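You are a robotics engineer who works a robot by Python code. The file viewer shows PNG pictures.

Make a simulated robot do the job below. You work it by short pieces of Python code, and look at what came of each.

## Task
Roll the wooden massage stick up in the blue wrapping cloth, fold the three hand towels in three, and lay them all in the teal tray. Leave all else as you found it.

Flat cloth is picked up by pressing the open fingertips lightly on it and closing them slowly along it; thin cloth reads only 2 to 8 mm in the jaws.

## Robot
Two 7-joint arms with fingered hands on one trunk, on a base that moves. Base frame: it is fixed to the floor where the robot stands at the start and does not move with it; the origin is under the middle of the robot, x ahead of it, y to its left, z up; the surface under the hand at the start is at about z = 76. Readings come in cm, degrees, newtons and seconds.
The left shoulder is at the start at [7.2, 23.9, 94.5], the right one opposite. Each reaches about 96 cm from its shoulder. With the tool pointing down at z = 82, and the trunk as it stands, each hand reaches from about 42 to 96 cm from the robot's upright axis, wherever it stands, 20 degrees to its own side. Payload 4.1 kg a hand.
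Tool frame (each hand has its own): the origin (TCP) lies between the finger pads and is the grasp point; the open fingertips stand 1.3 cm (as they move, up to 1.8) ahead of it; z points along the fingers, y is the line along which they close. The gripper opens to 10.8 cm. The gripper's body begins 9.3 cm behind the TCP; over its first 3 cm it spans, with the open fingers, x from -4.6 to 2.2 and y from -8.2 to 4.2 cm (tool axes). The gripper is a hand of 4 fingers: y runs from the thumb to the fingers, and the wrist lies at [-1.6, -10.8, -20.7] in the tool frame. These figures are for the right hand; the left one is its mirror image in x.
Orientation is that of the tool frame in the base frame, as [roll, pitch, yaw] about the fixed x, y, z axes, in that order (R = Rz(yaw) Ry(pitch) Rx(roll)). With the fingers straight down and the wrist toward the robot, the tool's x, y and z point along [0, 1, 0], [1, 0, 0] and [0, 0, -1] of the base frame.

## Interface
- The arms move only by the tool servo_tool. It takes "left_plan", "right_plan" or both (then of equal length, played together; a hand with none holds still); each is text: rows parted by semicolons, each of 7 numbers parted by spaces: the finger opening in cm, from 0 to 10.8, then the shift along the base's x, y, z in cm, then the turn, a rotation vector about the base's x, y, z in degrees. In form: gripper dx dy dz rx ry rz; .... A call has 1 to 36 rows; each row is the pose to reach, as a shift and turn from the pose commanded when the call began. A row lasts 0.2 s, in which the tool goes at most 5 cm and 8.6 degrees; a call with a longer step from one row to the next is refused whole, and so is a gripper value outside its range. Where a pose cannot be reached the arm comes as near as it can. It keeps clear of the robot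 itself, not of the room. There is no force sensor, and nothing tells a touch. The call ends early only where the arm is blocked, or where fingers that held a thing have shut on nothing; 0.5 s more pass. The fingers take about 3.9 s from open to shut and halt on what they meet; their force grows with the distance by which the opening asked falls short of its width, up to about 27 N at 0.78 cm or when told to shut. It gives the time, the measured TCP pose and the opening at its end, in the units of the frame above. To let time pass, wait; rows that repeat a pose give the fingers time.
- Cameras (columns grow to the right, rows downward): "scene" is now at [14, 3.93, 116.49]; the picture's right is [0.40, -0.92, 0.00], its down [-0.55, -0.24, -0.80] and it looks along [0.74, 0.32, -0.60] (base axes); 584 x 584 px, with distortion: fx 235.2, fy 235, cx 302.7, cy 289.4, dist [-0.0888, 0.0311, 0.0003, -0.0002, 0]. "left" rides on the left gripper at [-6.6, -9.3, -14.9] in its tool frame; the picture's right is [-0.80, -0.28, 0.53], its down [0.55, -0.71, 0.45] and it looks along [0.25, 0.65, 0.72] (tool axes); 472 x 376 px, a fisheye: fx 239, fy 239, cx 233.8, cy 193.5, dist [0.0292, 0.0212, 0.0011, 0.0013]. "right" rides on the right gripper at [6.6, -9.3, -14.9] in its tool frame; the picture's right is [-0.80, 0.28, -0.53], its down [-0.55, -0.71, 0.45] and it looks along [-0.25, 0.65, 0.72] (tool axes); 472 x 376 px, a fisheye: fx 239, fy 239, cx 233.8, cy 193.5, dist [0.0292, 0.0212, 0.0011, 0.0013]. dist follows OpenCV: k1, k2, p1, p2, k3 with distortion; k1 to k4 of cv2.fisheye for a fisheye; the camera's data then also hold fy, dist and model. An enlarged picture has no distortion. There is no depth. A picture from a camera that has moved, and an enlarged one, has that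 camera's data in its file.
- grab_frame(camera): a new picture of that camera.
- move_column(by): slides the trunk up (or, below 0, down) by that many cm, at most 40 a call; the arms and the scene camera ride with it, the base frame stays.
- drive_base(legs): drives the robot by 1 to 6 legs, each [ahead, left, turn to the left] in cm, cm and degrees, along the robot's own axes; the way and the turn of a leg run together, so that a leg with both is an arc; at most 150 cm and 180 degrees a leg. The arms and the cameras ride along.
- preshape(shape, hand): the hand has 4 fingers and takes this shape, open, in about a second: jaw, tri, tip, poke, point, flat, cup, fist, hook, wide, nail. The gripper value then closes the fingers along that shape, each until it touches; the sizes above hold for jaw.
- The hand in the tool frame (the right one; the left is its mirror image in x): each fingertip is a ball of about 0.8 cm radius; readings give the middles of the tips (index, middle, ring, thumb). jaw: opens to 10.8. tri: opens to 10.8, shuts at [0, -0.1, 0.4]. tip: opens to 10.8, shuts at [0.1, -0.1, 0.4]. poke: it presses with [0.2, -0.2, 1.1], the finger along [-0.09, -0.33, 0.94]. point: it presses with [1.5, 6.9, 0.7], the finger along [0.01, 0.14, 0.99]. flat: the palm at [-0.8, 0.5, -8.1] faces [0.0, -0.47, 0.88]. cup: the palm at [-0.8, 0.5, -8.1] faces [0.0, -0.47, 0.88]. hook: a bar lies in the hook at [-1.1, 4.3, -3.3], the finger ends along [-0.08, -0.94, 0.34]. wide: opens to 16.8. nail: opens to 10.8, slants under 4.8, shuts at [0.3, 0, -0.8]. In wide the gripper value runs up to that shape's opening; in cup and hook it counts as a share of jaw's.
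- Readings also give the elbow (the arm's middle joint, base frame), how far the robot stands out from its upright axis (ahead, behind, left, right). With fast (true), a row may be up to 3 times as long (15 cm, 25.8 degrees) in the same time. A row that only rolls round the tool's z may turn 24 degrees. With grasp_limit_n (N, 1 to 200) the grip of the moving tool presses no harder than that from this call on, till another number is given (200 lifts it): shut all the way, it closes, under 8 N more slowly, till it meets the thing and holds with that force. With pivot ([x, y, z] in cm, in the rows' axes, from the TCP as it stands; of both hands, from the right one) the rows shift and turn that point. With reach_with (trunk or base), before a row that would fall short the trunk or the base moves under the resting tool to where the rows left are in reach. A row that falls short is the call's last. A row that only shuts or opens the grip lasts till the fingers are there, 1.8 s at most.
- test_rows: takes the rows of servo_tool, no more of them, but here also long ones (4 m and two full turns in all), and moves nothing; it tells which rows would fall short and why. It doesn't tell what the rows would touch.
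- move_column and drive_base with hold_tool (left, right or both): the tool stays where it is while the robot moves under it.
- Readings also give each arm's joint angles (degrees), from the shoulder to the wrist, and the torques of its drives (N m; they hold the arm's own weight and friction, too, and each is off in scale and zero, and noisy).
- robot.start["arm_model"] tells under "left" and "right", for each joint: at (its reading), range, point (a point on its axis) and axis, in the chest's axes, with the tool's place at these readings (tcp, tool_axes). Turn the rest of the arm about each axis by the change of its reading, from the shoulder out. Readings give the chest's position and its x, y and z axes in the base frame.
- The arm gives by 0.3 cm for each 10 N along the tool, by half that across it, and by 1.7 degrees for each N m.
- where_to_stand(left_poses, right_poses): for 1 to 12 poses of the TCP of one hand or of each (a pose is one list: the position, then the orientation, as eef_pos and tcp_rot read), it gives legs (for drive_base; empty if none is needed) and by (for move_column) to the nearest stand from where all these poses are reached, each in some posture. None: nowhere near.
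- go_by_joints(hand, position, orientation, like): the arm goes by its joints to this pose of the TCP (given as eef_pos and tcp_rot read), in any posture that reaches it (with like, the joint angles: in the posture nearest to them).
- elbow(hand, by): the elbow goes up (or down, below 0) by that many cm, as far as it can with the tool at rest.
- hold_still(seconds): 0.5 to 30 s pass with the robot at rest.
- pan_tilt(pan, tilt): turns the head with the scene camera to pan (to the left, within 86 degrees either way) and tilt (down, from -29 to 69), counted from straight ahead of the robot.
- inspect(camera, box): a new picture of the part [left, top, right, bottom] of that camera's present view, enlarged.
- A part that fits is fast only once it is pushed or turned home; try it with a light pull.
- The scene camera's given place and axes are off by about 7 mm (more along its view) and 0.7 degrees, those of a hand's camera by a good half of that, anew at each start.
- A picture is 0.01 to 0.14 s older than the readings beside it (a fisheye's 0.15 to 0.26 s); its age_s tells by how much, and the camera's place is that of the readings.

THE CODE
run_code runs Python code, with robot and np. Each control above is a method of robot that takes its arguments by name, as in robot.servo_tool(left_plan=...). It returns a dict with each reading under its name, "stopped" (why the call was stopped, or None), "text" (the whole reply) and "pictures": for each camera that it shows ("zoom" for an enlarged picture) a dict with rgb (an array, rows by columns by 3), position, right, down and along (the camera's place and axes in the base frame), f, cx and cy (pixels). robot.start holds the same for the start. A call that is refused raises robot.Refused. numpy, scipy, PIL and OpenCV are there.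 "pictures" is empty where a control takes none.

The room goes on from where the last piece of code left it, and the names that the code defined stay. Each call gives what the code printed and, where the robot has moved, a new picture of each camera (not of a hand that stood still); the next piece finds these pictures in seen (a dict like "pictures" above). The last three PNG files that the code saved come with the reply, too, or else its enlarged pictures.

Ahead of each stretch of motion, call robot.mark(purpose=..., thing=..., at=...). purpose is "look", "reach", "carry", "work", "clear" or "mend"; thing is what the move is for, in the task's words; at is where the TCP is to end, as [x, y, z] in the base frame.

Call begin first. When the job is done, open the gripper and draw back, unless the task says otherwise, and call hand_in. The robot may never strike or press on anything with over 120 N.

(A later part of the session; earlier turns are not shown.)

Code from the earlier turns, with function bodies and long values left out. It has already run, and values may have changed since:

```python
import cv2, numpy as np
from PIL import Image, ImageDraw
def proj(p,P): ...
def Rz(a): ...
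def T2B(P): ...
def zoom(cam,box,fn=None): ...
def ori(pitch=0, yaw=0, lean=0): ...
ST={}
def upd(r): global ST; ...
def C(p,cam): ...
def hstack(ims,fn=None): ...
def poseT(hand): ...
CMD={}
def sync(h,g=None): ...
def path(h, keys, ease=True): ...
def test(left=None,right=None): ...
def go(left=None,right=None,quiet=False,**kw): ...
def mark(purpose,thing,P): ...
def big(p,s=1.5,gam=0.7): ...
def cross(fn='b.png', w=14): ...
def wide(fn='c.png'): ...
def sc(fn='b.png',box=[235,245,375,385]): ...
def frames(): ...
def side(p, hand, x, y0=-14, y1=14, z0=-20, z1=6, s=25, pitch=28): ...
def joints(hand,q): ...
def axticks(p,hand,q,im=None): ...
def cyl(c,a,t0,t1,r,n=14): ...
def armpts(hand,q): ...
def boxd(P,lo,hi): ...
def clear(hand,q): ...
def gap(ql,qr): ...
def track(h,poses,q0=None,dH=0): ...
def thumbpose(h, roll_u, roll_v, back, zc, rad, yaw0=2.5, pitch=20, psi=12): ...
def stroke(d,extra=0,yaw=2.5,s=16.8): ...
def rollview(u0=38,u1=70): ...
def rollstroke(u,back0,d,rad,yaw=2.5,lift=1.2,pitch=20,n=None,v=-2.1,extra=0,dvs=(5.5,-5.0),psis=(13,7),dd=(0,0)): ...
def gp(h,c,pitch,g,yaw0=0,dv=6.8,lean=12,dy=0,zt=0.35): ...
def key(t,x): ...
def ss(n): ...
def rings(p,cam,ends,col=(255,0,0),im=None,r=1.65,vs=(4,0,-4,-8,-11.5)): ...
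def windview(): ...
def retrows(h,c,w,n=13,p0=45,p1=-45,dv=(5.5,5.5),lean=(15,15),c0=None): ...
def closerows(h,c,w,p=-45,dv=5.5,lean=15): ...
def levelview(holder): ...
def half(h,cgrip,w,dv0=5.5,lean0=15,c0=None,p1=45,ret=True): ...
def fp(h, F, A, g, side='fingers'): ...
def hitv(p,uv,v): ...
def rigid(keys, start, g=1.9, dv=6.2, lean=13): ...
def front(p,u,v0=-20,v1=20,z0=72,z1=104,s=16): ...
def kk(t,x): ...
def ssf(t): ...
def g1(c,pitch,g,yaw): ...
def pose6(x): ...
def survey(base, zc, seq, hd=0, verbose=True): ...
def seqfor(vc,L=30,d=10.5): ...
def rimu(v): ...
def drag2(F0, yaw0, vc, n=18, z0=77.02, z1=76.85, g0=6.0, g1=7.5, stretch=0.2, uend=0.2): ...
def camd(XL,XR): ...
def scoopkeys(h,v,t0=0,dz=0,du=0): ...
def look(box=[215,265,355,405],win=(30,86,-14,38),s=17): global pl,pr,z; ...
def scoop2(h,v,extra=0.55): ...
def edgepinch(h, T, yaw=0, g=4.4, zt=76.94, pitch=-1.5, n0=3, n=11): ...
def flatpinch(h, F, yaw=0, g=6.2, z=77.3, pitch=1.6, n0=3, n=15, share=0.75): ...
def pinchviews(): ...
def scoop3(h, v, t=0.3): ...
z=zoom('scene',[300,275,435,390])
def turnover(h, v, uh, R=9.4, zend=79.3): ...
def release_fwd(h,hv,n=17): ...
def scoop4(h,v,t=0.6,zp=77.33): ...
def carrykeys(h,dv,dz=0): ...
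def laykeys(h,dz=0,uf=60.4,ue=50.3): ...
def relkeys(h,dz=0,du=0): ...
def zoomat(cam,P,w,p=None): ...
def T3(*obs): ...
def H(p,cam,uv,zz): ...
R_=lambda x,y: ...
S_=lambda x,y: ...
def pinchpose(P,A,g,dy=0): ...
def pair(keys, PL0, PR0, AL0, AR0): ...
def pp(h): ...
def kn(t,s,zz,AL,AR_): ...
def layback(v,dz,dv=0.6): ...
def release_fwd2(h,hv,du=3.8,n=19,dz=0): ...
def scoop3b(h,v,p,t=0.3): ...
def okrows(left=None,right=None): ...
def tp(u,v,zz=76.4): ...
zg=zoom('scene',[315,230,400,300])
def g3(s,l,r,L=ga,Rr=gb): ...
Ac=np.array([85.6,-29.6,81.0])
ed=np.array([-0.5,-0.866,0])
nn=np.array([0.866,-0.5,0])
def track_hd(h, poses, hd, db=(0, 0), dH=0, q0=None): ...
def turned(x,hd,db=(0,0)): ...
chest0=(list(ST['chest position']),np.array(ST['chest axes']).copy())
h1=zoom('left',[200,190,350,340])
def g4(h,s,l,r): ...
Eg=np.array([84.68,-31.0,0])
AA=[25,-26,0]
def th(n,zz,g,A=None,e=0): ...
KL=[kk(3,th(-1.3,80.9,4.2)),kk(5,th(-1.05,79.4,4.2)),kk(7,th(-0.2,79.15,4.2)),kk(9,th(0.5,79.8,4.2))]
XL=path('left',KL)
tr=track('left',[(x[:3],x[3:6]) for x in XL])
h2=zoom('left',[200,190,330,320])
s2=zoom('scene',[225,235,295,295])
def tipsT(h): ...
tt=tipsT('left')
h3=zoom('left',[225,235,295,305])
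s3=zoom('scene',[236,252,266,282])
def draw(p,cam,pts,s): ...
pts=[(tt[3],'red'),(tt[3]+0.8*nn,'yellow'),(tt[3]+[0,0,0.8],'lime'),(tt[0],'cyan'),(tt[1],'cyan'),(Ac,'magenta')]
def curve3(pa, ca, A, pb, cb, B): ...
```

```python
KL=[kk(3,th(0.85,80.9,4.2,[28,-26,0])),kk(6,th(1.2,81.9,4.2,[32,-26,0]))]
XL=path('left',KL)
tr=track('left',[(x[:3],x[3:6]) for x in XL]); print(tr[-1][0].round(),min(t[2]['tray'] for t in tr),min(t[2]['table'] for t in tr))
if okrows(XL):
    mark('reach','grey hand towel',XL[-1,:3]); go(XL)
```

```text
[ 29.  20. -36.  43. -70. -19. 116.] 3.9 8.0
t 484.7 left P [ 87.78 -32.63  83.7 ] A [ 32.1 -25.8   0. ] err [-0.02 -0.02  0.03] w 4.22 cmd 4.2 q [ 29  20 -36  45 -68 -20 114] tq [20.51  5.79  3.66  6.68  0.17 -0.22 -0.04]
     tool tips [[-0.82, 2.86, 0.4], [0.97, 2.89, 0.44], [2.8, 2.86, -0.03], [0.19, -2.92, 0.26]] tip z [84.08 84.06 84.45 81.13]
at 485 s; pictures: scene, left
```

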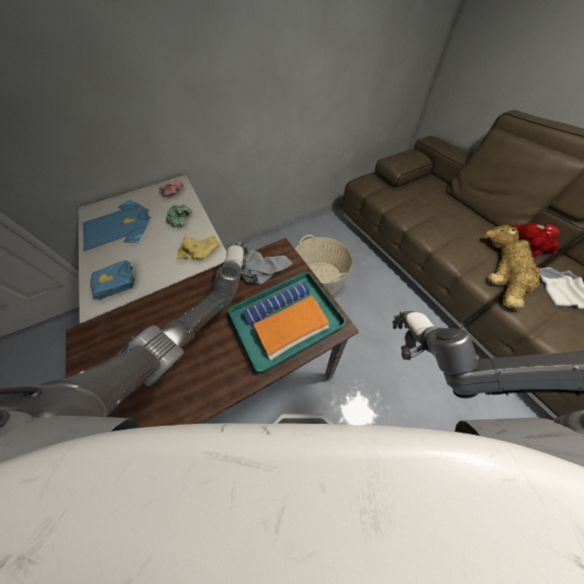

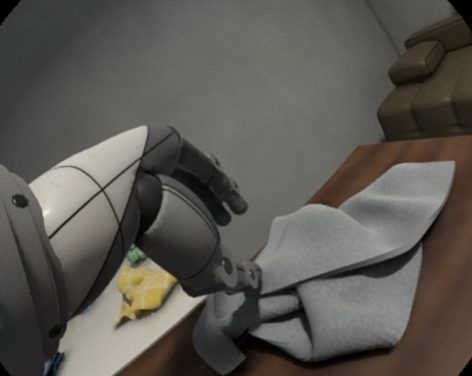

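```python
pl=robot.grab_frame(camera='left')['pictures']['left']
h2=zoom('left',[200,190,330,320]); s2=zoom('scene',[225,235,295,295]); hstack([big(h2,1.9,.8),big(s2,1.5,.8)],'b.png')
```

```text
at 485 s; pictures: b.png
```

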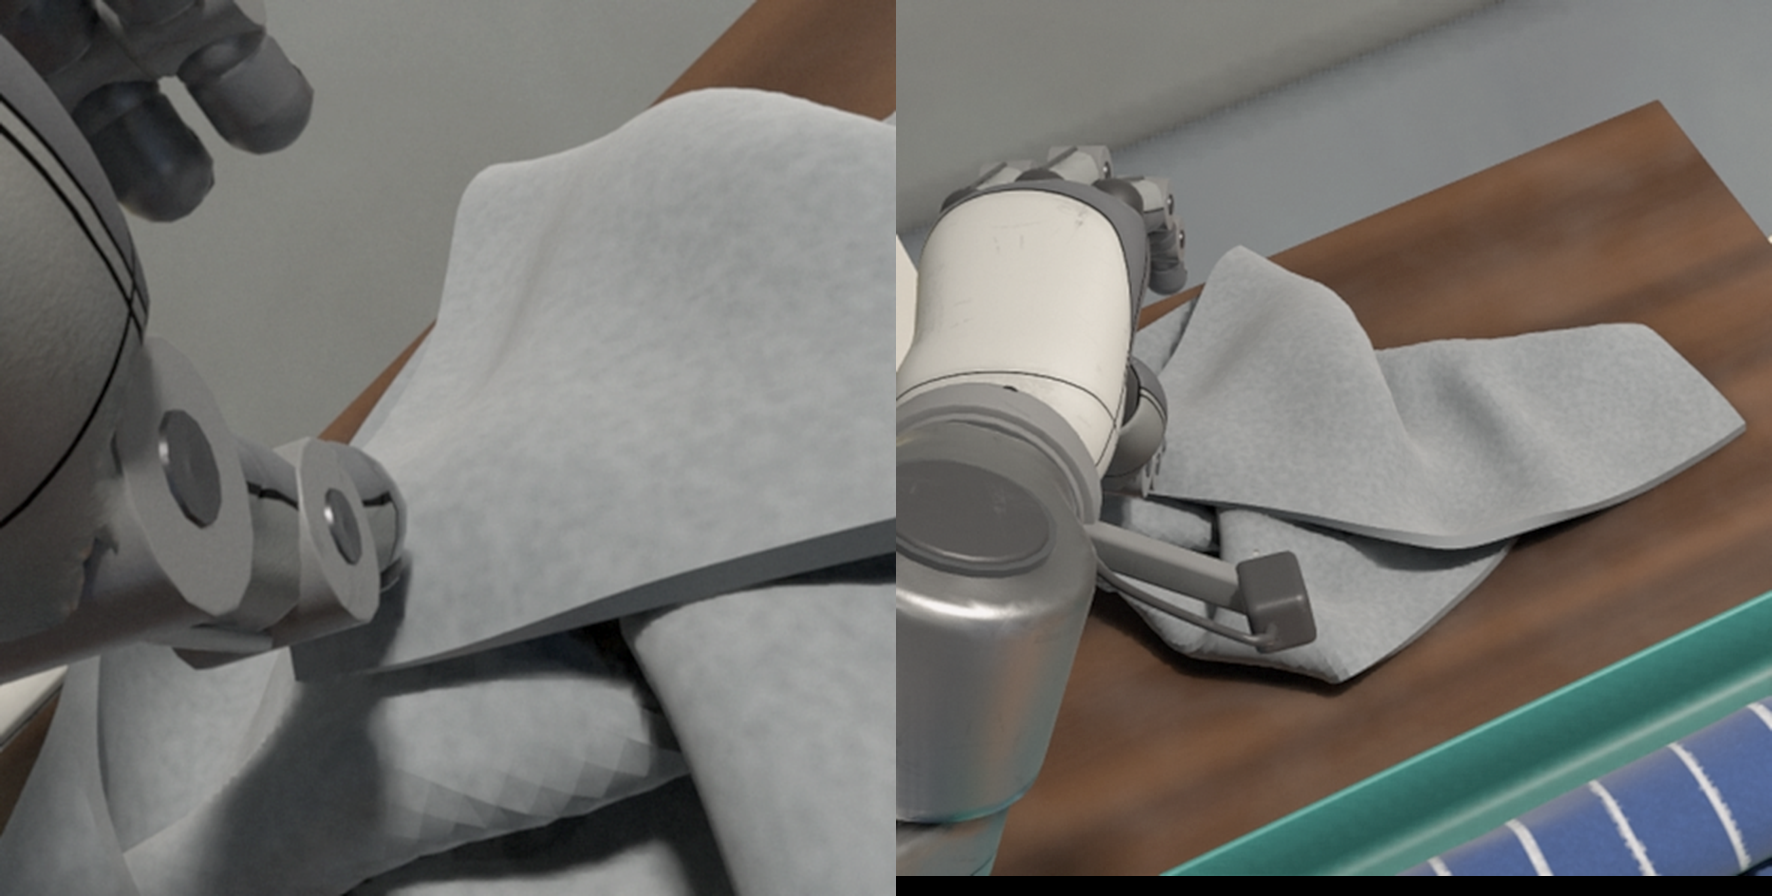

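```python
h4=zoom('left',[225,250,345,370]); s4=zoom('scene',[234,250,284,290]); tt=tipsT('left')
pts=[(tt[3],'red'),(tt[0],'cyan'),(Ac,'magenta'),((84.65,-31.05,80.5),'lime'),((83.5,-33,79.8),'yellow'),((79.5,-40.4,78.4),'yellow'),((81.1,-52.1,76.6),'yellow'),((76.3,-34.5,77.5),'yellow')]
hstack([draw(h4,'left',pts,1.9),draw(s4,'scene',pts,1.5)],'a.png')
h5=zoom('left',[250,130,470,370]); draw(h5,'left',pts,2.2).save('b.png')
```

```text
at 485 s; pictures: a.png, b.png
```

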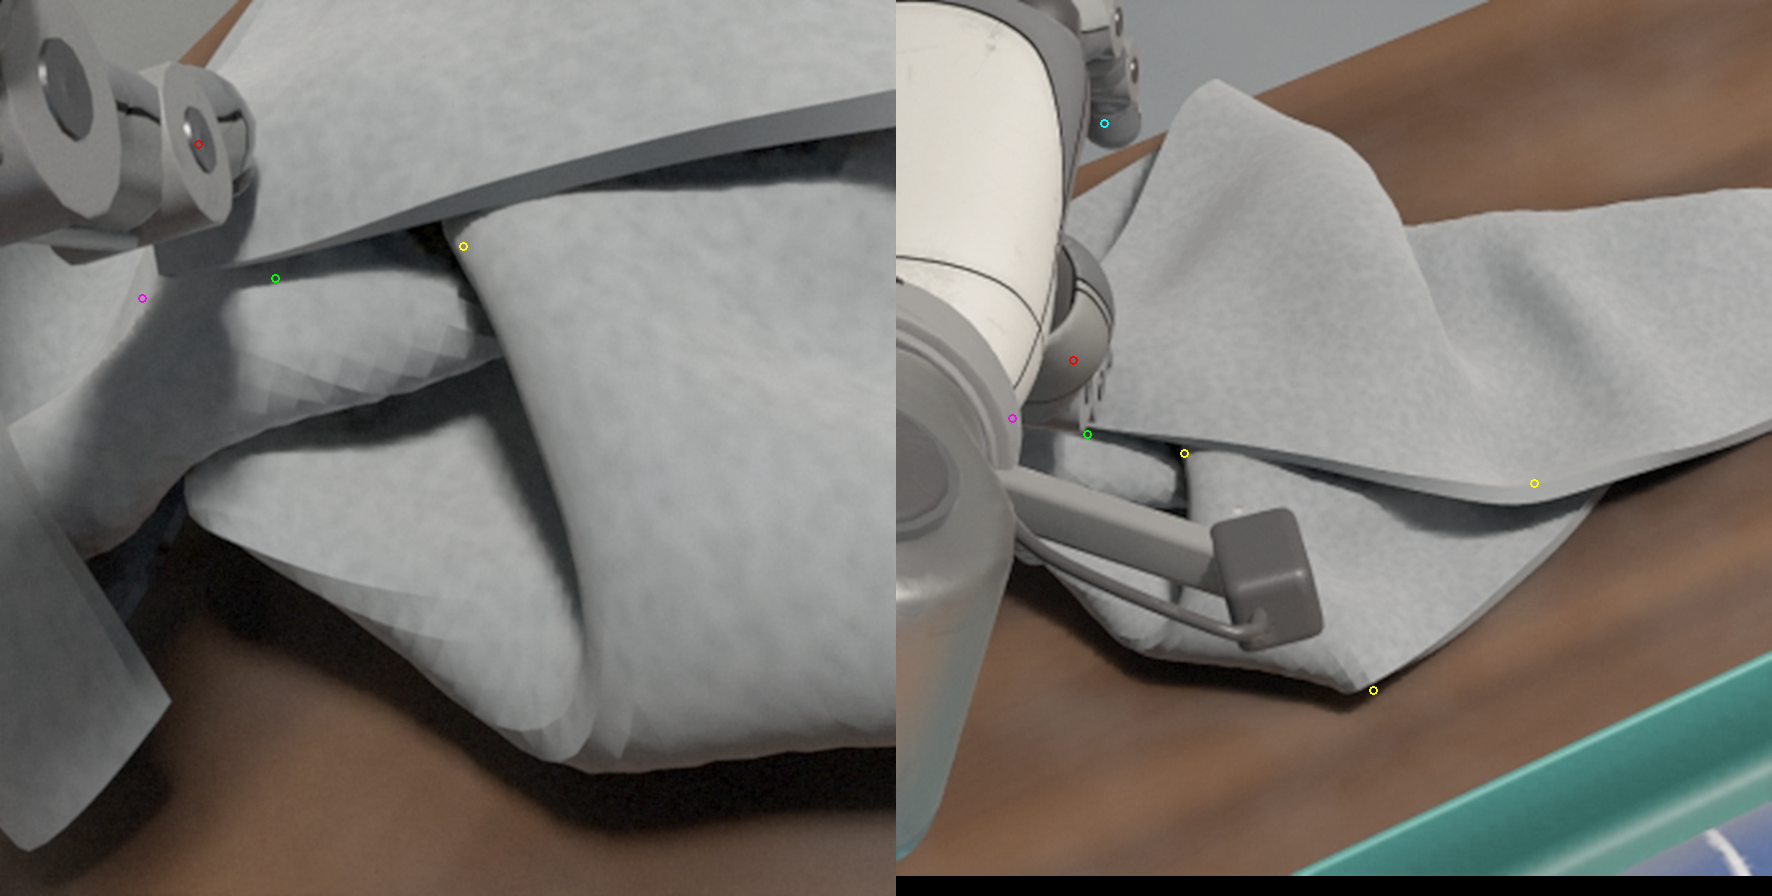

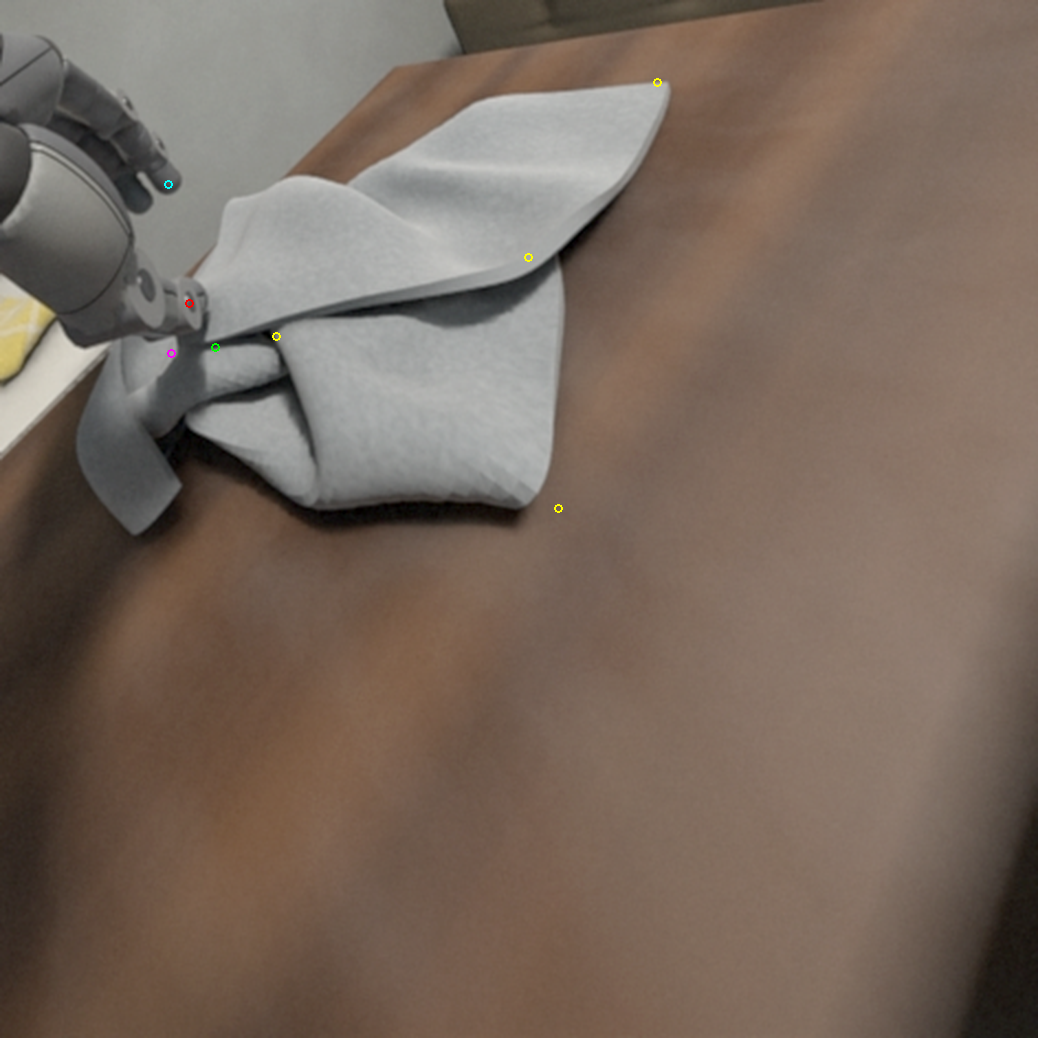

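```python
res=curve3(h1,'left',np.array([(340,385),(355,340),(368,290),(380,200),(382,115),(398,85)])/1.9,zg,'scene',np.array([(274,517),(300,487),(345,455),(385,420),(425,372),(467,342),(500,370)])/1.8)
for r_ in res: print(r_, round((r_[0]-Eg)@nn,1), round((r_[0]-Eg)@ed,1))
for pit,yw in ((6,-35),(12,-35)):
    A_=[pit,yw,0]
    XL=path('left',[kk(4,th(-1.0,81.5,6,A_)),kk(6,th(-0.8,79.8,6,A_)),kk(12,th(1.5,79.9,2,A_))])
    tr=track('left',[(x[:3],x[3:6]) for x in XL]); print([t[0].round() for t in tr[5::6]],min(t[2]['tray'] for t in tr),min(t[2]['table'] for t in tr),max(np.max(t[1]) for t in tr))
```

```text
(array([ 87.5, -30.9,  80.4]), [0.01, 0.01]) 2.4 -1.5
(array([ 88.5, -31.8,  80. ]), [0.01, 0.01]) 3.7 -1.2
(array([ 89.5, -32.8,  79.9]), [0.01, 0.01]) 5.1 -0.9
(array([ 91.8, -34.7,  79.5]), [0.0, 0.0]) 8.0 -0.4
(array([ 94.5, -36.7,  79.3]), [0.0, 0.0]) 11.4 0.0
(array([ 96.5, -38.1,  78.3]), [0.0, 0.0]) 13.8 0.2
[array([ 48.,  29., -80.,  47.,  21., -21.,  71.]), array([ 48.,  28., -80.,  45.,  22., -20.,  70.])] 5.7 9.8 0.0016801359461419752
[array([ 43.,  29., -72.,  47.,   1., -19.,  81.]), array([ 43.,  28., -72.,  45.,   1., -18.,  81.])] 5.3 9.4 0.0014531923694859148
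at 485 s; pictures: none, as the robot has not moved
```

```python
A_=[4.5,-37,0]
KL=[kk(3,th(-0.5,82.0,5.2,[17,-31,0],0.2)),kk(6,th(-0.9,80.6,6.0,A_,0.3)),kk(8,th(-0.8,79.6,6.0,A_,0.3)),kk(14,th(0.8,79.65,3.2,[5.5,-37,0],0.5)),kk(19,th(1.8,79.9,0.9,[7,-37,0],0.65)),kk(21,th(2.2,80.0,0,[7,-37,0],0.7))]
XL=path('left',KL)
for x in XL[5::3]:
    R=ori(*x[3:6]); f=x[:3]+R@[0,x[6]/2+.8,.39]; t=x[:3]+R@[0,-x[6]/2-.8,.28]
    print('thumb n,e,z',round((t-Eg)@nn,1),round((t-Eg)@ed,1),t[2].round(2),' fingers',round((f-Eg)@nn,1),round((f-Eg)@ed,1),f[2].round(2))
tr=track('left',[(x[:3],x[3:6]) for x in XL]); print(min(t[2]['tray'] for t in tr))
if okrows(XL):
    mark('mend','grey hand towel',XL[-1,:3]); go(XL,grasp_limit_n=12)
```

```text
thumb n,e,z -0.9 0.3 80.6  fingers 6.6 1.2 81.09
thumb n,e,z -0.5 0.3 79.61  fingers 6.5 1.2 80.06
thumb n,e,z 0.3 0.4 79.63  fingers 6.0 1.1 80.02
thumb n,e,z 1.0 0.5 79.67  fingers 5.3 1.1 80.0
thumb n,e,z 1.6 0.6 79.84  fingers 4.5 1.0 80.09
thumb n,e,z 2.2 0.7 80.0  fingers 3.8 0.9 80.09
5.0
t 490.0 left P [ 86.91 -33.15  80.42] A [  6.8 -36.9   0.1] err [0.06 0.01 0.04] w 1.53 cmd 0.0 q [ 44  27 -68  48  20 -23  59] tq [22.83  7.56  5.25  2.89 -1.    0.52  0.06]
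     tool tips [[-0.75, 1.37, 0.29], [0.95, 1.55, 0.26], [2.8, 1.12, -0.03], [-0.15, -0.68, 0.11]] tip z [79.49 79.55 79.79 79.43]
at 490 s; pictures: scene, left
```

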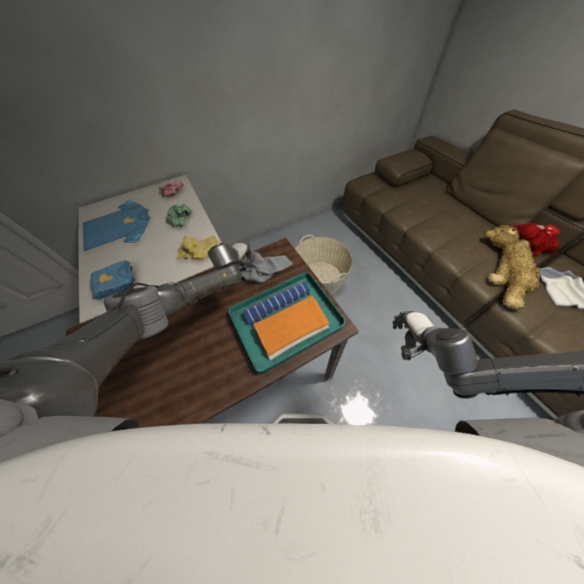

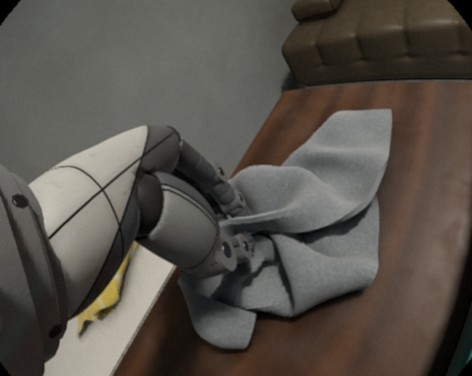

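```python
pl=robot.grab_frame(camera='left')['pictures']['left']
h2=zoom('left',[190,180,330,320]); s2=zoom('scene',[225,235,295,295]); hstack([big(h2,1.9,.8),big(s2,1.5,.8)],'b.png')
```

```text
at 490 s; pictures: b.png
```

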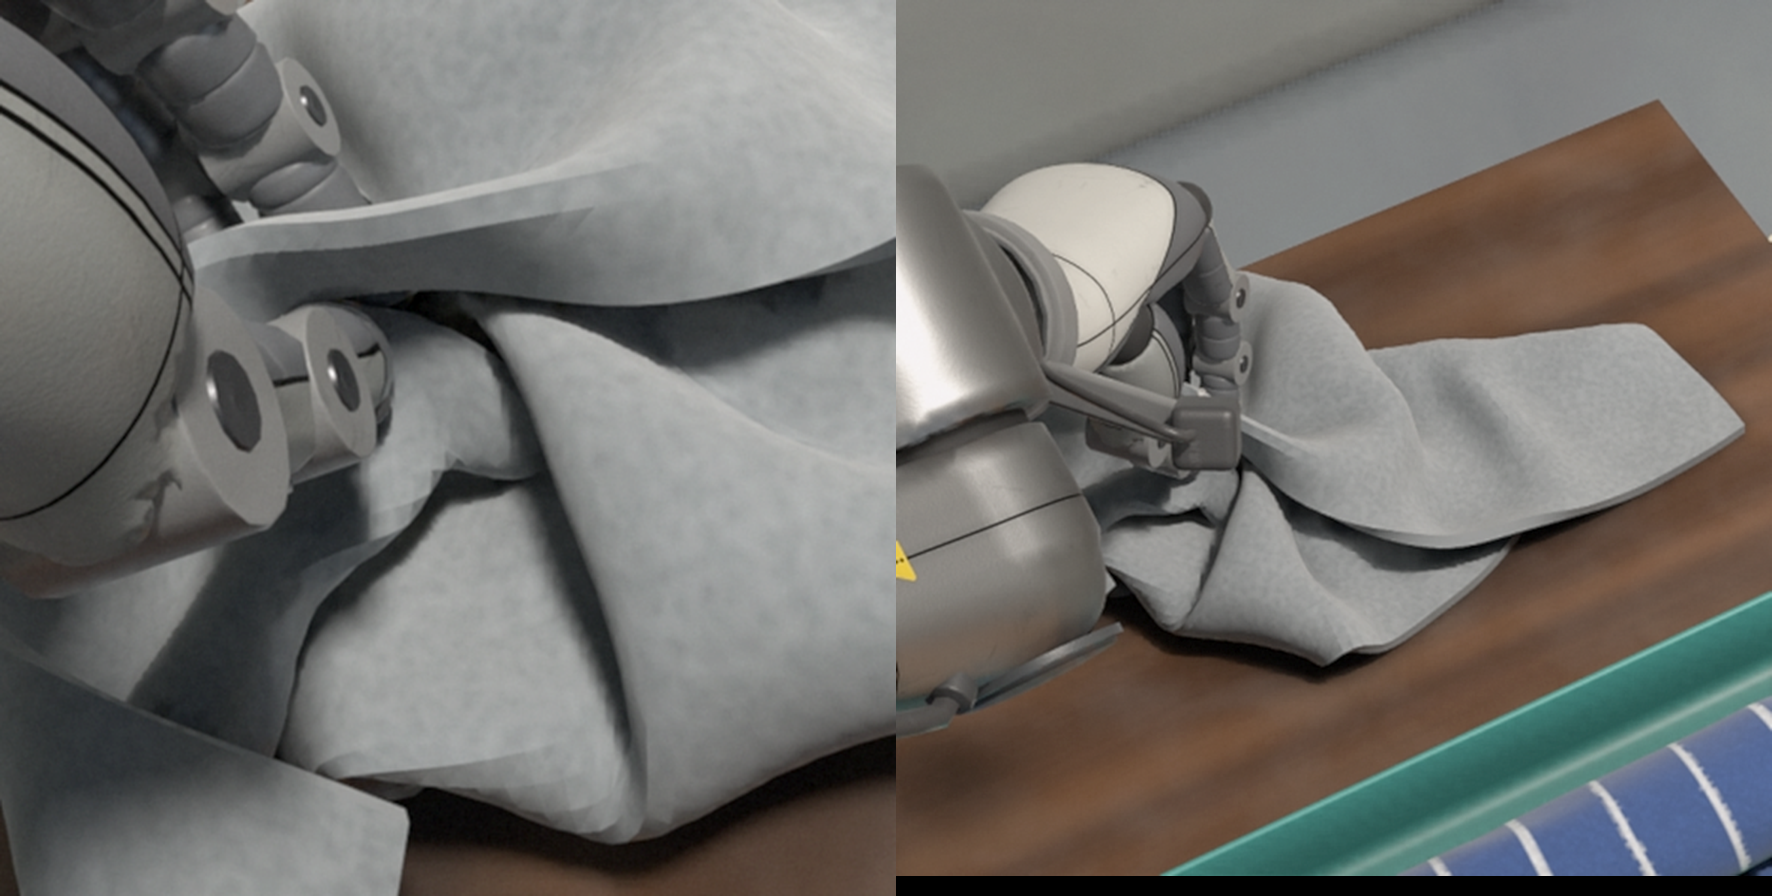

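```python
c=CMD['left']
KL=[(3,c[:3]+[0,0.3,4],[8,-36,0],0),(7,[85,-28,95],[12,-32,0],0)]
XL=path('left',KL)
if okrows(XL):
    mark('carry','grey hand towel',XL[-1,:3]); go(XL)
```

```text
t 492.7 left P [ 84.97 -28.01  95.02] A [ 11.9 -31.9   0.2] err [-0.03 -0.01  0.02] w 0.91 cmd 0.0 q [ 38  47 -60  88  13 -46  68] tq [20.26 10.15  7.74  4.41 -1.56  0.49  0.03]
     tool tips [[-0.89, 1.23, 0.48], [0.98, 1.35, 0.44], [2.72, 0.77, 0.0], [-0.2, -0.61, 0.09]] tip z [94.   94.07 94.39 94.01]
at 493 s; pictures: scene, left
```

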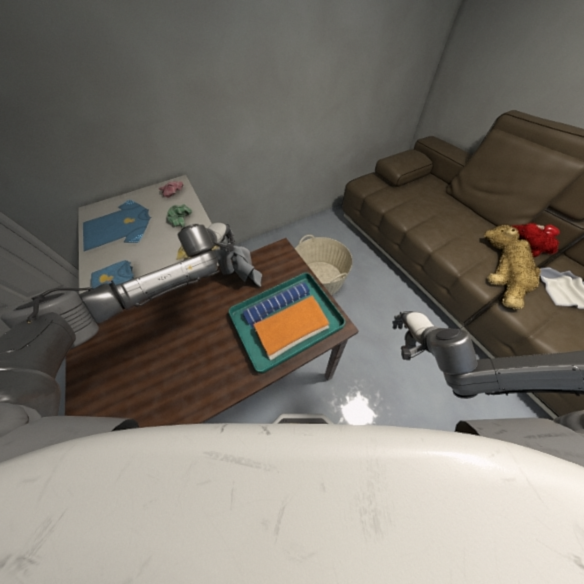

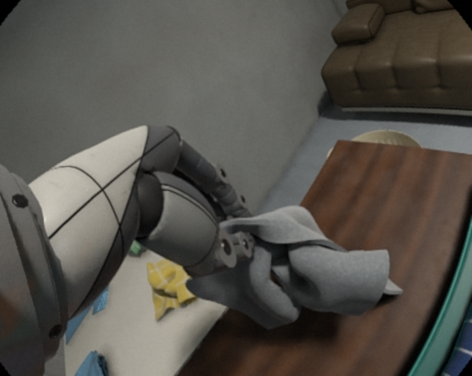

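```python
pl=robot.grab_frame(camera='left')['pictures']['left']; big(pl,2).save('a.png')
h2=zoom('left',[190,180,330,320]); s2=zoom('scene',[205,205,305,305]); hstack([big(h2,1.9,.8),big(s2,1.5,.8)],'b.png')
```

```text
at 494 s; pictures: a.png, b.png
```

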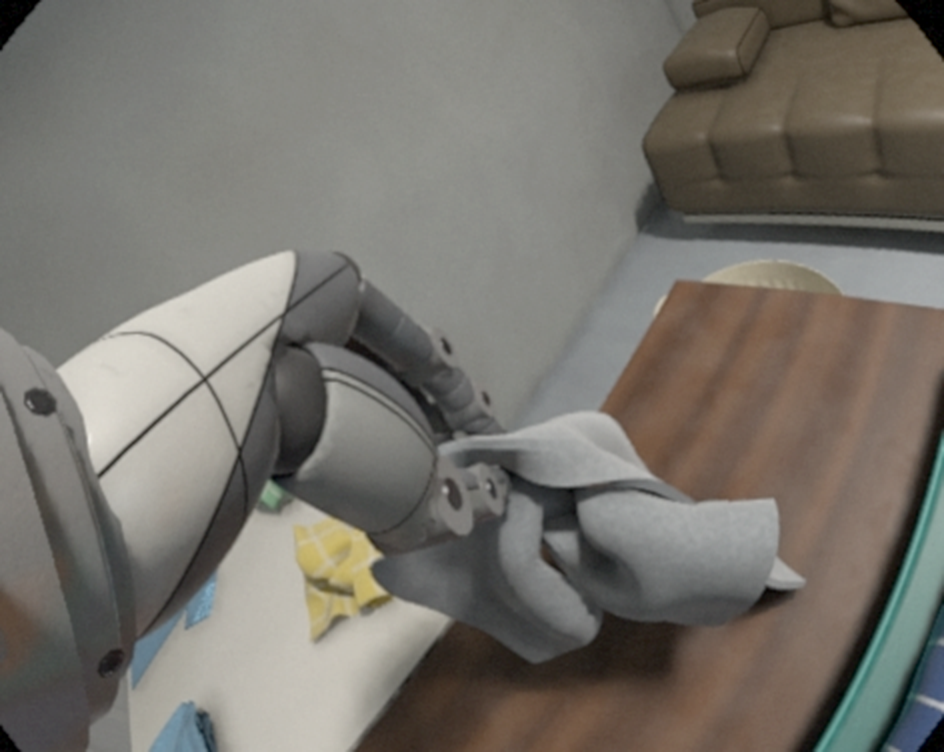

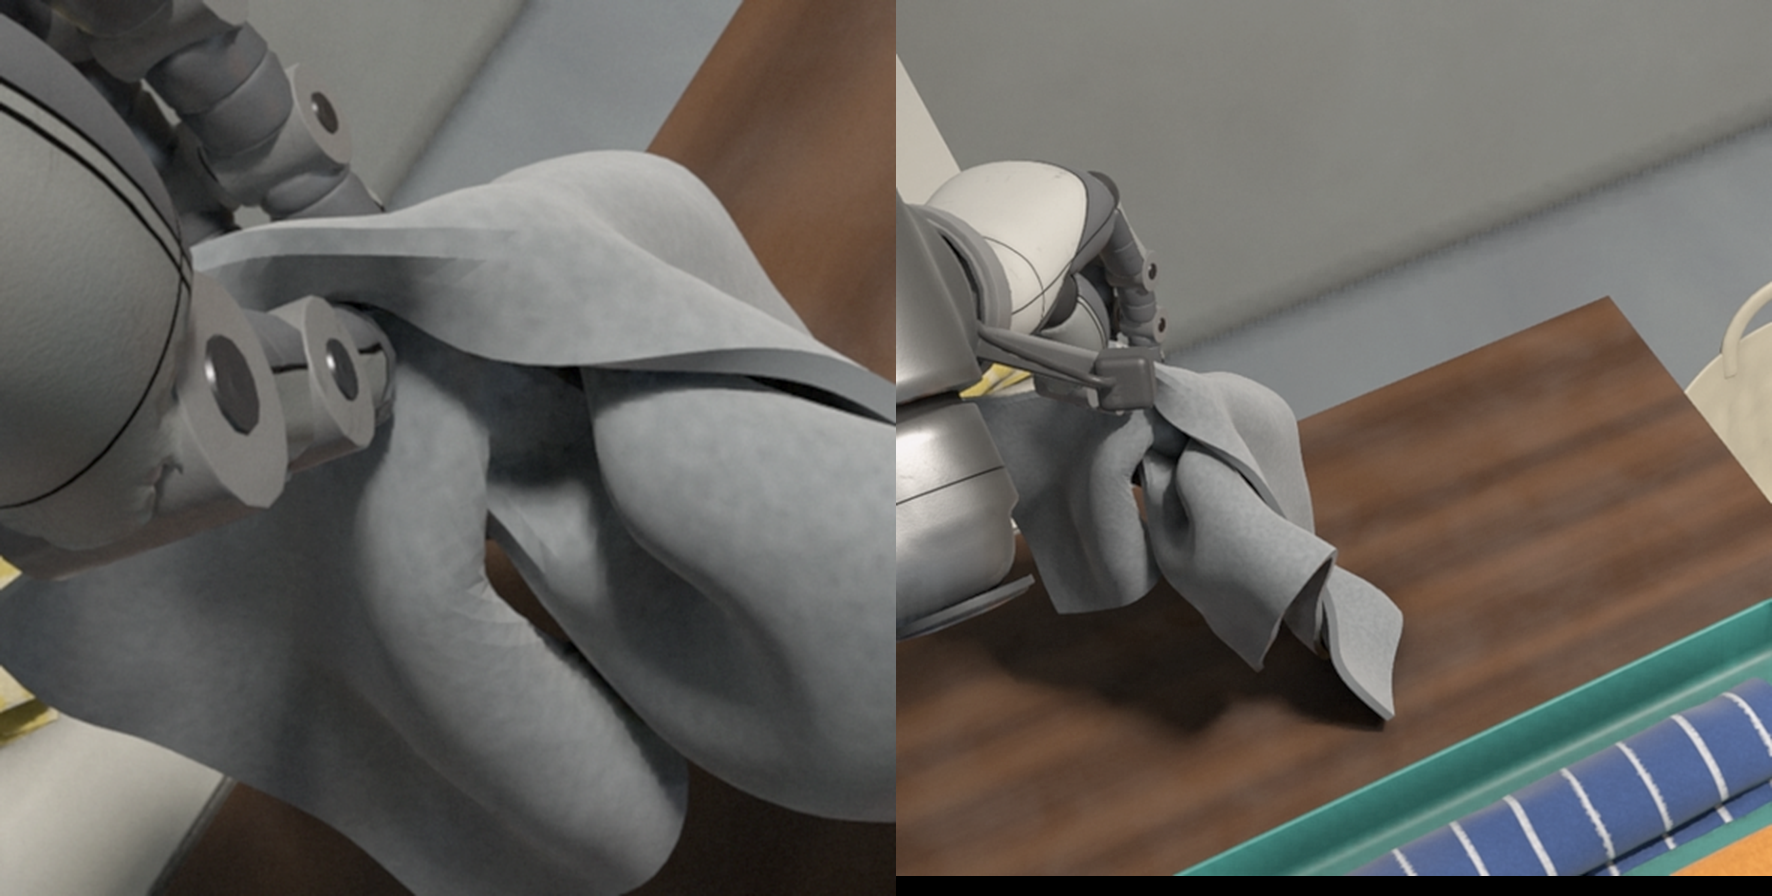

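```python
KL=[(4,[82,-28,105],[13,-33,0],0),(9,[71.3,-29.2,113],[14,-36,0],0)]
XL=path('left',KL)
tr=track('left',[(x[:3],x[3:6]) for x in XL]); print(tr[-1][0].round())
if okrows(XL):
    mark('carry','grey hand towel',turned(XL[-1],30)[:3]); go(XL)
    r=robot.drive_base(legs=[[0,0,30]]); upd(r); print(r['stopped'])
    sync('left',0); sync('right',5.5); print(CMD, ST['chest position'], ST['chest axes'],chest0)
```

```text
[ 44.  58. -57. 127.  19. -73.  73.]
t 496.0 left P [ 71.28 -29.27 113.01] A [ 14.1 -36.1   0. ] err [-0.02 -0.07  0.01] w 0.89 cmd 0.0 q [ 44  58 -58 128  19 -74  74] tq [18.55  8.73  7.88  3.16 -1.81  0.5   0.04]
     tool tips [[-0.89, 1.23, 0.48], [0.98, 1.35, 0.44], [2.68, 0.71, 0.05], [-0.2, -0.61, 0.09]] tip z [112.04 112.11 112.33 111.97]
None
{'left': array([ 70.23,   4.53, 113.  ,  14.  ,  -6.5 ,   0.  ,   0.  ]), 'right': array([ 48.03, -45.05,  90.  ,   2.  ,   0.6 ,   0.2 ,   5.5 ])} [12.01, -11.03, 138.14] [[0.939, 0.3439, -0.0031], [-0.3439, 0.939, 0.0004], [0.0031, 0.0007, 1.0]] ([11.98, -11.27, 138.23], array([[ 0.94,  0.35, -0.  ],
       [-0.35,  0.94,  0.  ],
       [ 0.  , -0.  ,  1.  ]]))
at 499 s; pictures: scene, right, left
```

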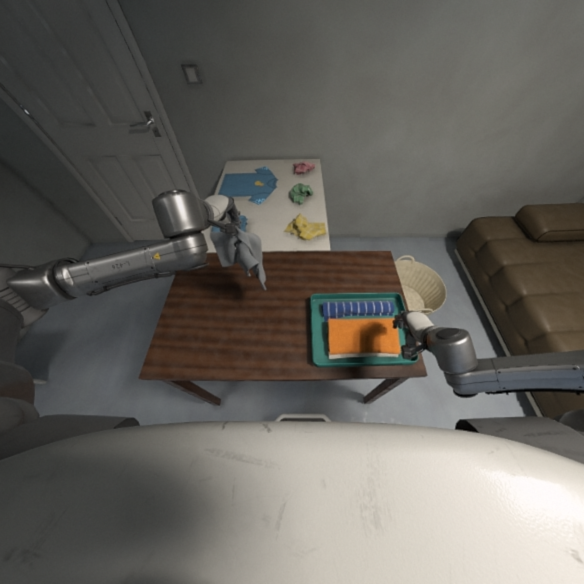

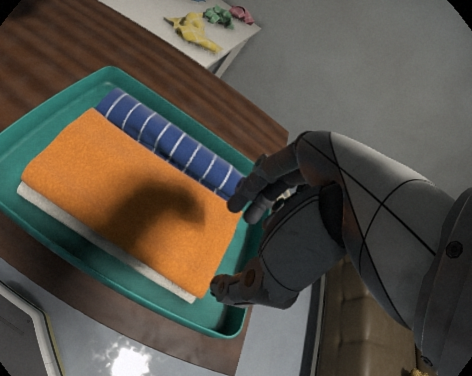

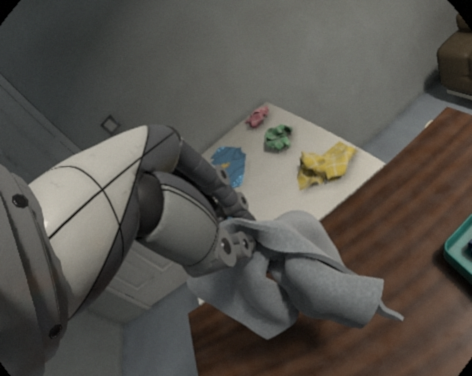

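```python
look([200,200,340,340],(40,100,-25,30),12); big(z,1.6,.8).save('c.png')
```

```text
at 501 s; pictures: b.png, c.png
```

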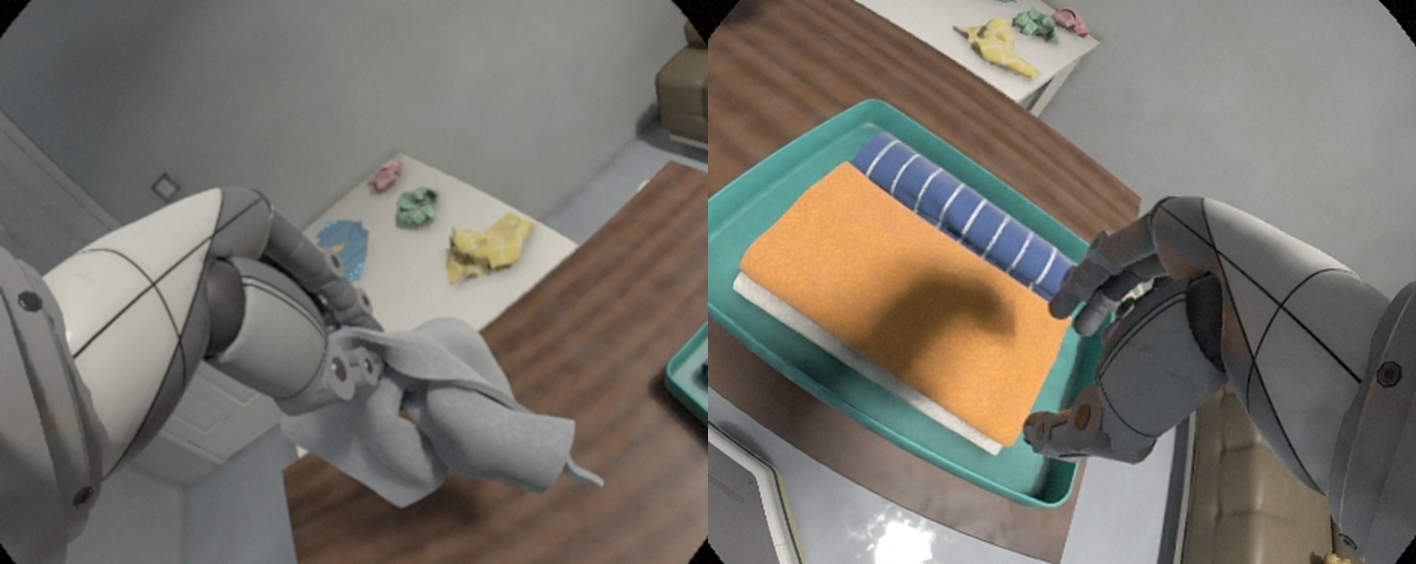

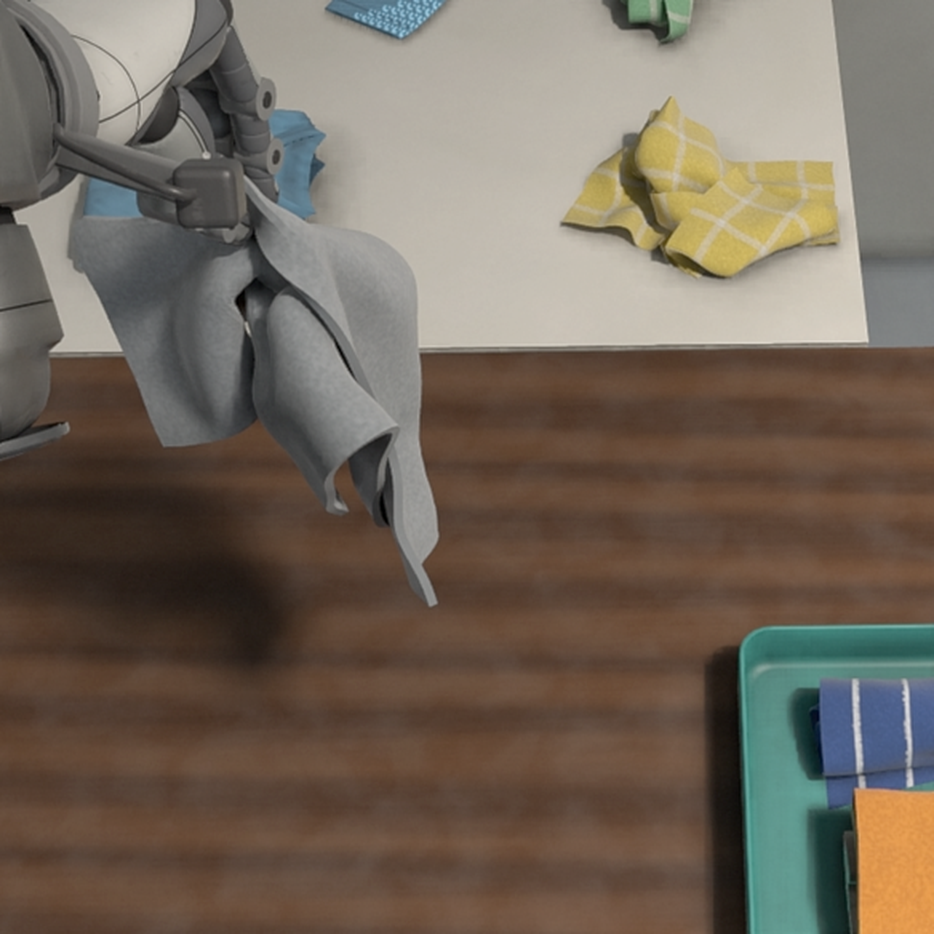

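```python
s5=zoom('scene',[240,250,285,295]); h6=zoom('left',[340,260,420,340]); hstack([big(h6,1.9,.7),big(s5,1.5,.7)],'a.png')
print(T3((z,'scene',(433/1.6,603/1.6)),(pl,'left',(603/1.5,483/1.5))))
```

```text
(array([62.1, -2.6, 95.2]), [0.09, 0.09])
at 501 s; pictures: a.png
```

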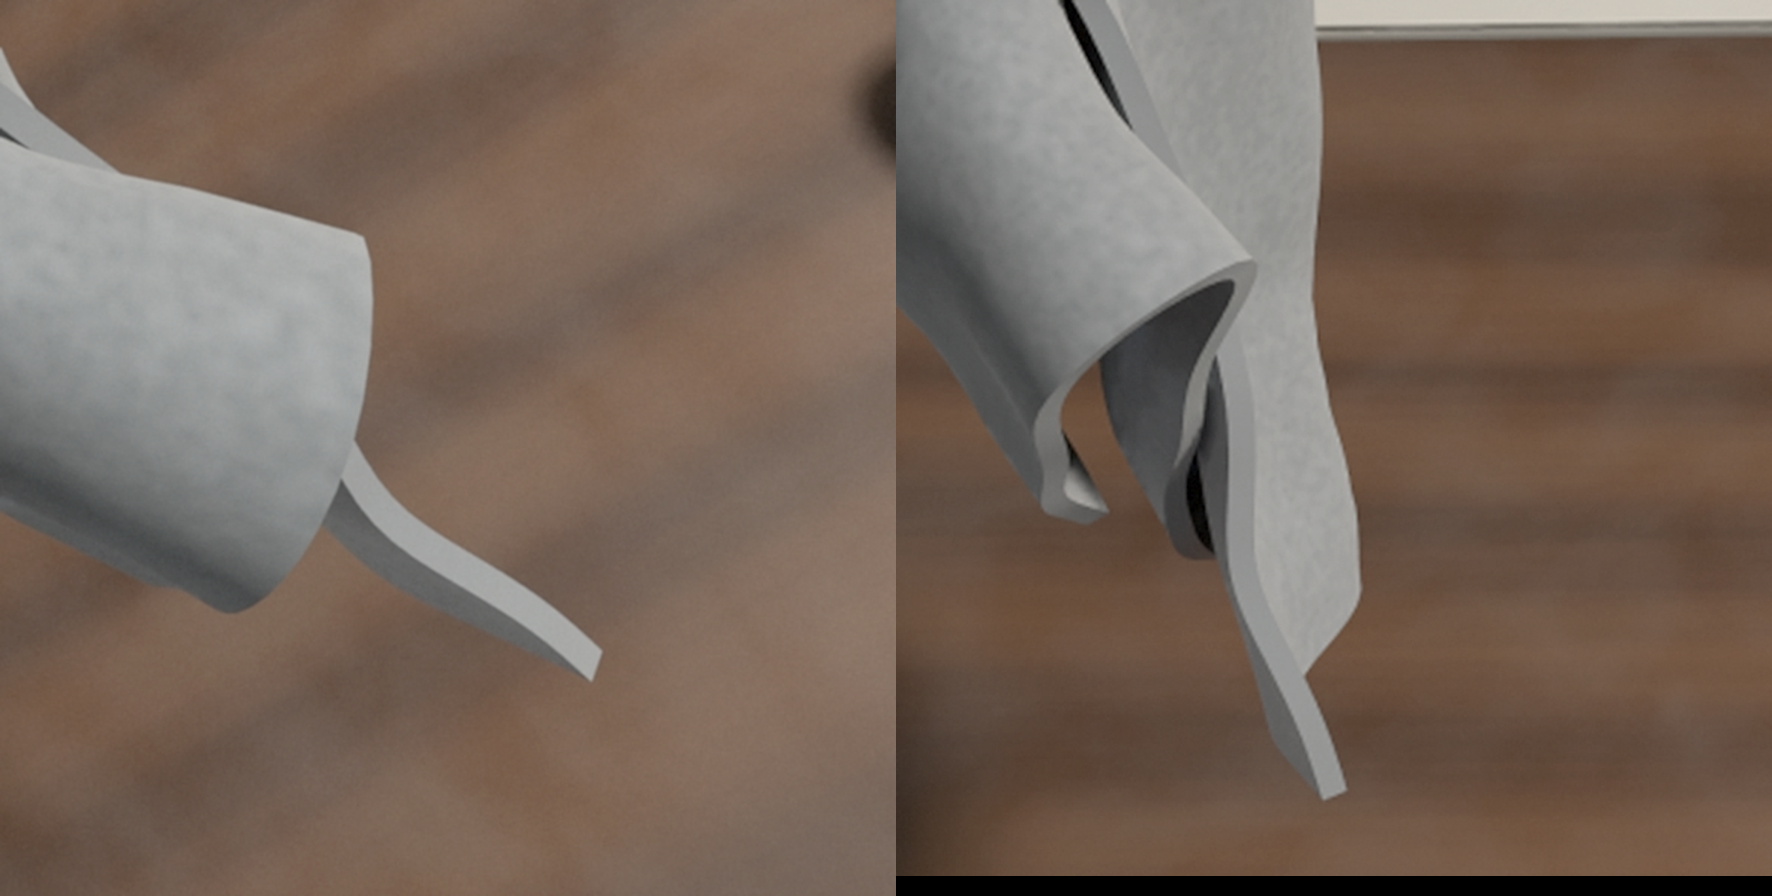

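```python
PL=pp('left'); Bt=np.array([62.3,-2.6,95.0])
for dy in (35,50):
    Bn=PL+Rz(dy)@(Bt-PL); AR=[0,10+dy-90,68]; R=ori(*AR)
    xg=pinchpose(Bn+R@[2.2,0,1.5],AR,0); xp=pinchpose(Bn+R@[2.2,0,-7],AR,4.0)
    c=CMD['right']
    KR=[(5,[51,-36,97],[2,AR[1]*.3,22],5),kk(15,xp),kk(19,xg)]
    XR=path('right',KR); XL=path('left',[kk(12,pinchpose(PL,[14,-6.5+dy,0],0))])
    print(dy,Bn.round(1),xp.round(1)); test(XL,XR)
    for h,x in (('left',XL),('right',XR)):
        tr=track(h,[(y[:3],y[3:6]) for y in x]); print(h,tr[-1][0].round(),max(np.max(t[1]) for t in tr),min(t[2]['tray'] for t in tr),tr[-1][2]['W'])
```

```text
35 [67.8 -5.9 95. ] [ 63.6 -10.1  99.8   0.  -45.   68.    4. ]
rows 19 {'left': (np.float64(0.01), np.float64(3.91)), 'right': (np.float64(3.23), np.float64(7.32))}
every row is in reach
left fingertips at the last pose, as now bent (base frame): [[65.8, 28.8, 112.9], [64.3, 30.2, 112.9], [62.6, 30.8, 113.1], [63.9, 28.1, 112.6]]
right fingertips at the last pose, as now bent (base frame): [[69.9, 18.9, 97.3], [69.6, 18.2, 95.6], [69.2, 17.3, 94.0], [63.3, 21.3, 96.2]]
left [  49.   43.  -59.  122.   13. -110.   95.] 7.350609796798947e-05 41.8 [ 55.8  -1.5 130.5]
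right [ 28.  11. -71.  81. -45. -64. 169.] 0.00020654077987211593 10.7 [ 47.5 -10.9 102.9]
50 [70.6 -6.2 95. ] [ 67.6 -11.4  99.8   0.  -30.   68.    4. ]
rows 19 {'left': (np.float64(0.01), np.float64(5.58)), 'right': (np.float64(3.35), np.float64(6.66))}
every row is in reach
left fingertips at the last pose, as now bent (base frame): [[65.7, 29.2, 112.9], [63.9, 30.2, 112.9], [62.1, 30.3, 113.1], [64.1, 28.0, 112.6]]
right fingertips at the last pose, as now bent (base frame): [[72.2, 20.6, 97.3], [72.1, 20.0, 95.6], [71.9, 18.9, 94.0], [65.2, 21.3, 96.2]]
left [  72.   48.  -85.  121.   37. -112.  130.] 0.0012555719218005047 41.7 [ 57.9  -5.  130.5]
right [ 31.  17. -68.  80. -43. -43. 167.] 0.0001702887198696995 11.2 [ 52.3 -16.3 102.9]
at 501 s; pictures: scene
```

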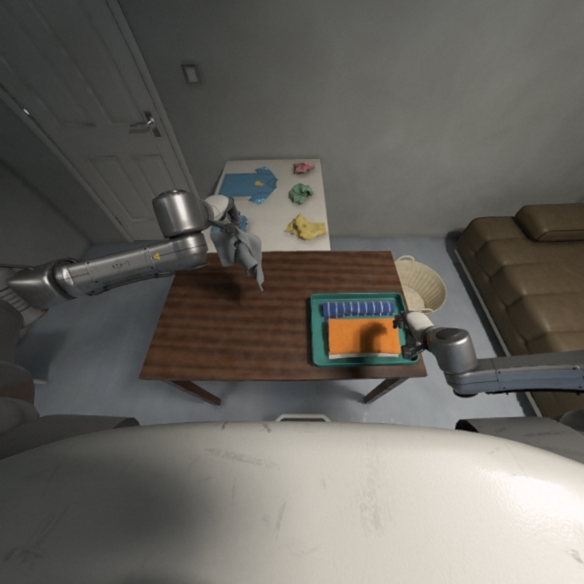

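```python
dy=30; Bn=PL+Rz(dy)@(Bt-PL); AR=[0,-48,60]; R=ori(*AR)
xp=pinchpose(Bn+R@[1.8,0,-8],AR,4.0)
KR=[(5,[50.5,-35,97.5],[2,-14,20],5),kk(14,xp)]
XR=path('right',KR); XL=path('left',[kk(10,pinchpose(PL,[14,-6.5+dy,0],0))])
for h,x in (('left',XL),('right',XR)):
    tr=track(h,[(y[:3],y[3:6]) for y in x]); print(h,tr[-1][0].round(),max(np.max(t[1]) for t in tr),min(t[2]['tray'] for t in tr),tr[-1][2]['W'])
if okrows(XL,XR):
    mark('reach','grey hand towel',xp[:3]); go(XL,XR)
```

```text
left [  48.   45.  -59.  123.   13. -106.   92.] 7.760939825323659e-05 42.2 [ 55.4  -0.2 130.5]
right [ 30.  20. -79. 106. -34. -86. 160.] 0.00011750098167448162 16.4 [ 41.1 -14.4 109.7]
t 505.5 left P [ 70.24   4.63 112.99] A [14.2 23.4  0.1] err [ 0.    0.15 -0.01] w 0.63 cmd 0.0 q [  48   45  -59  124   13 -106   92] tq [19.57  7.    7.23  3.83 -1.94  0.2   0.05]
     tool tips [[-1.0, 1.12, 0.38], [1.04, 1.17, 0.42], [2.69, 0.58, 0.07], [-0.05, -0.69, 0.22]] tip z [112.09 112.07 112.27 111.81]
t 505.5 right P [ 62.19  -9.93 100.74] A [ -0.  -47.8  59.6] err [-0.04 -0.04  0.01] w 4.04 cmd 4.0 q [ 23  17 -72 106 -38 -81 152] tq [12.29 -0.82  4.91  8.67 -1.56  0.22 -0.07]
     tool tips [[0.85, 2.71, 0.42], [-0.99, 2.69, 0.48], [-2.79, 2.86, -0.01], [-0.21, -2.86, 0.27]] tip z [100.46  98.84  97.54  99.62]
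at 506 s; pictures: scene, right, left
```

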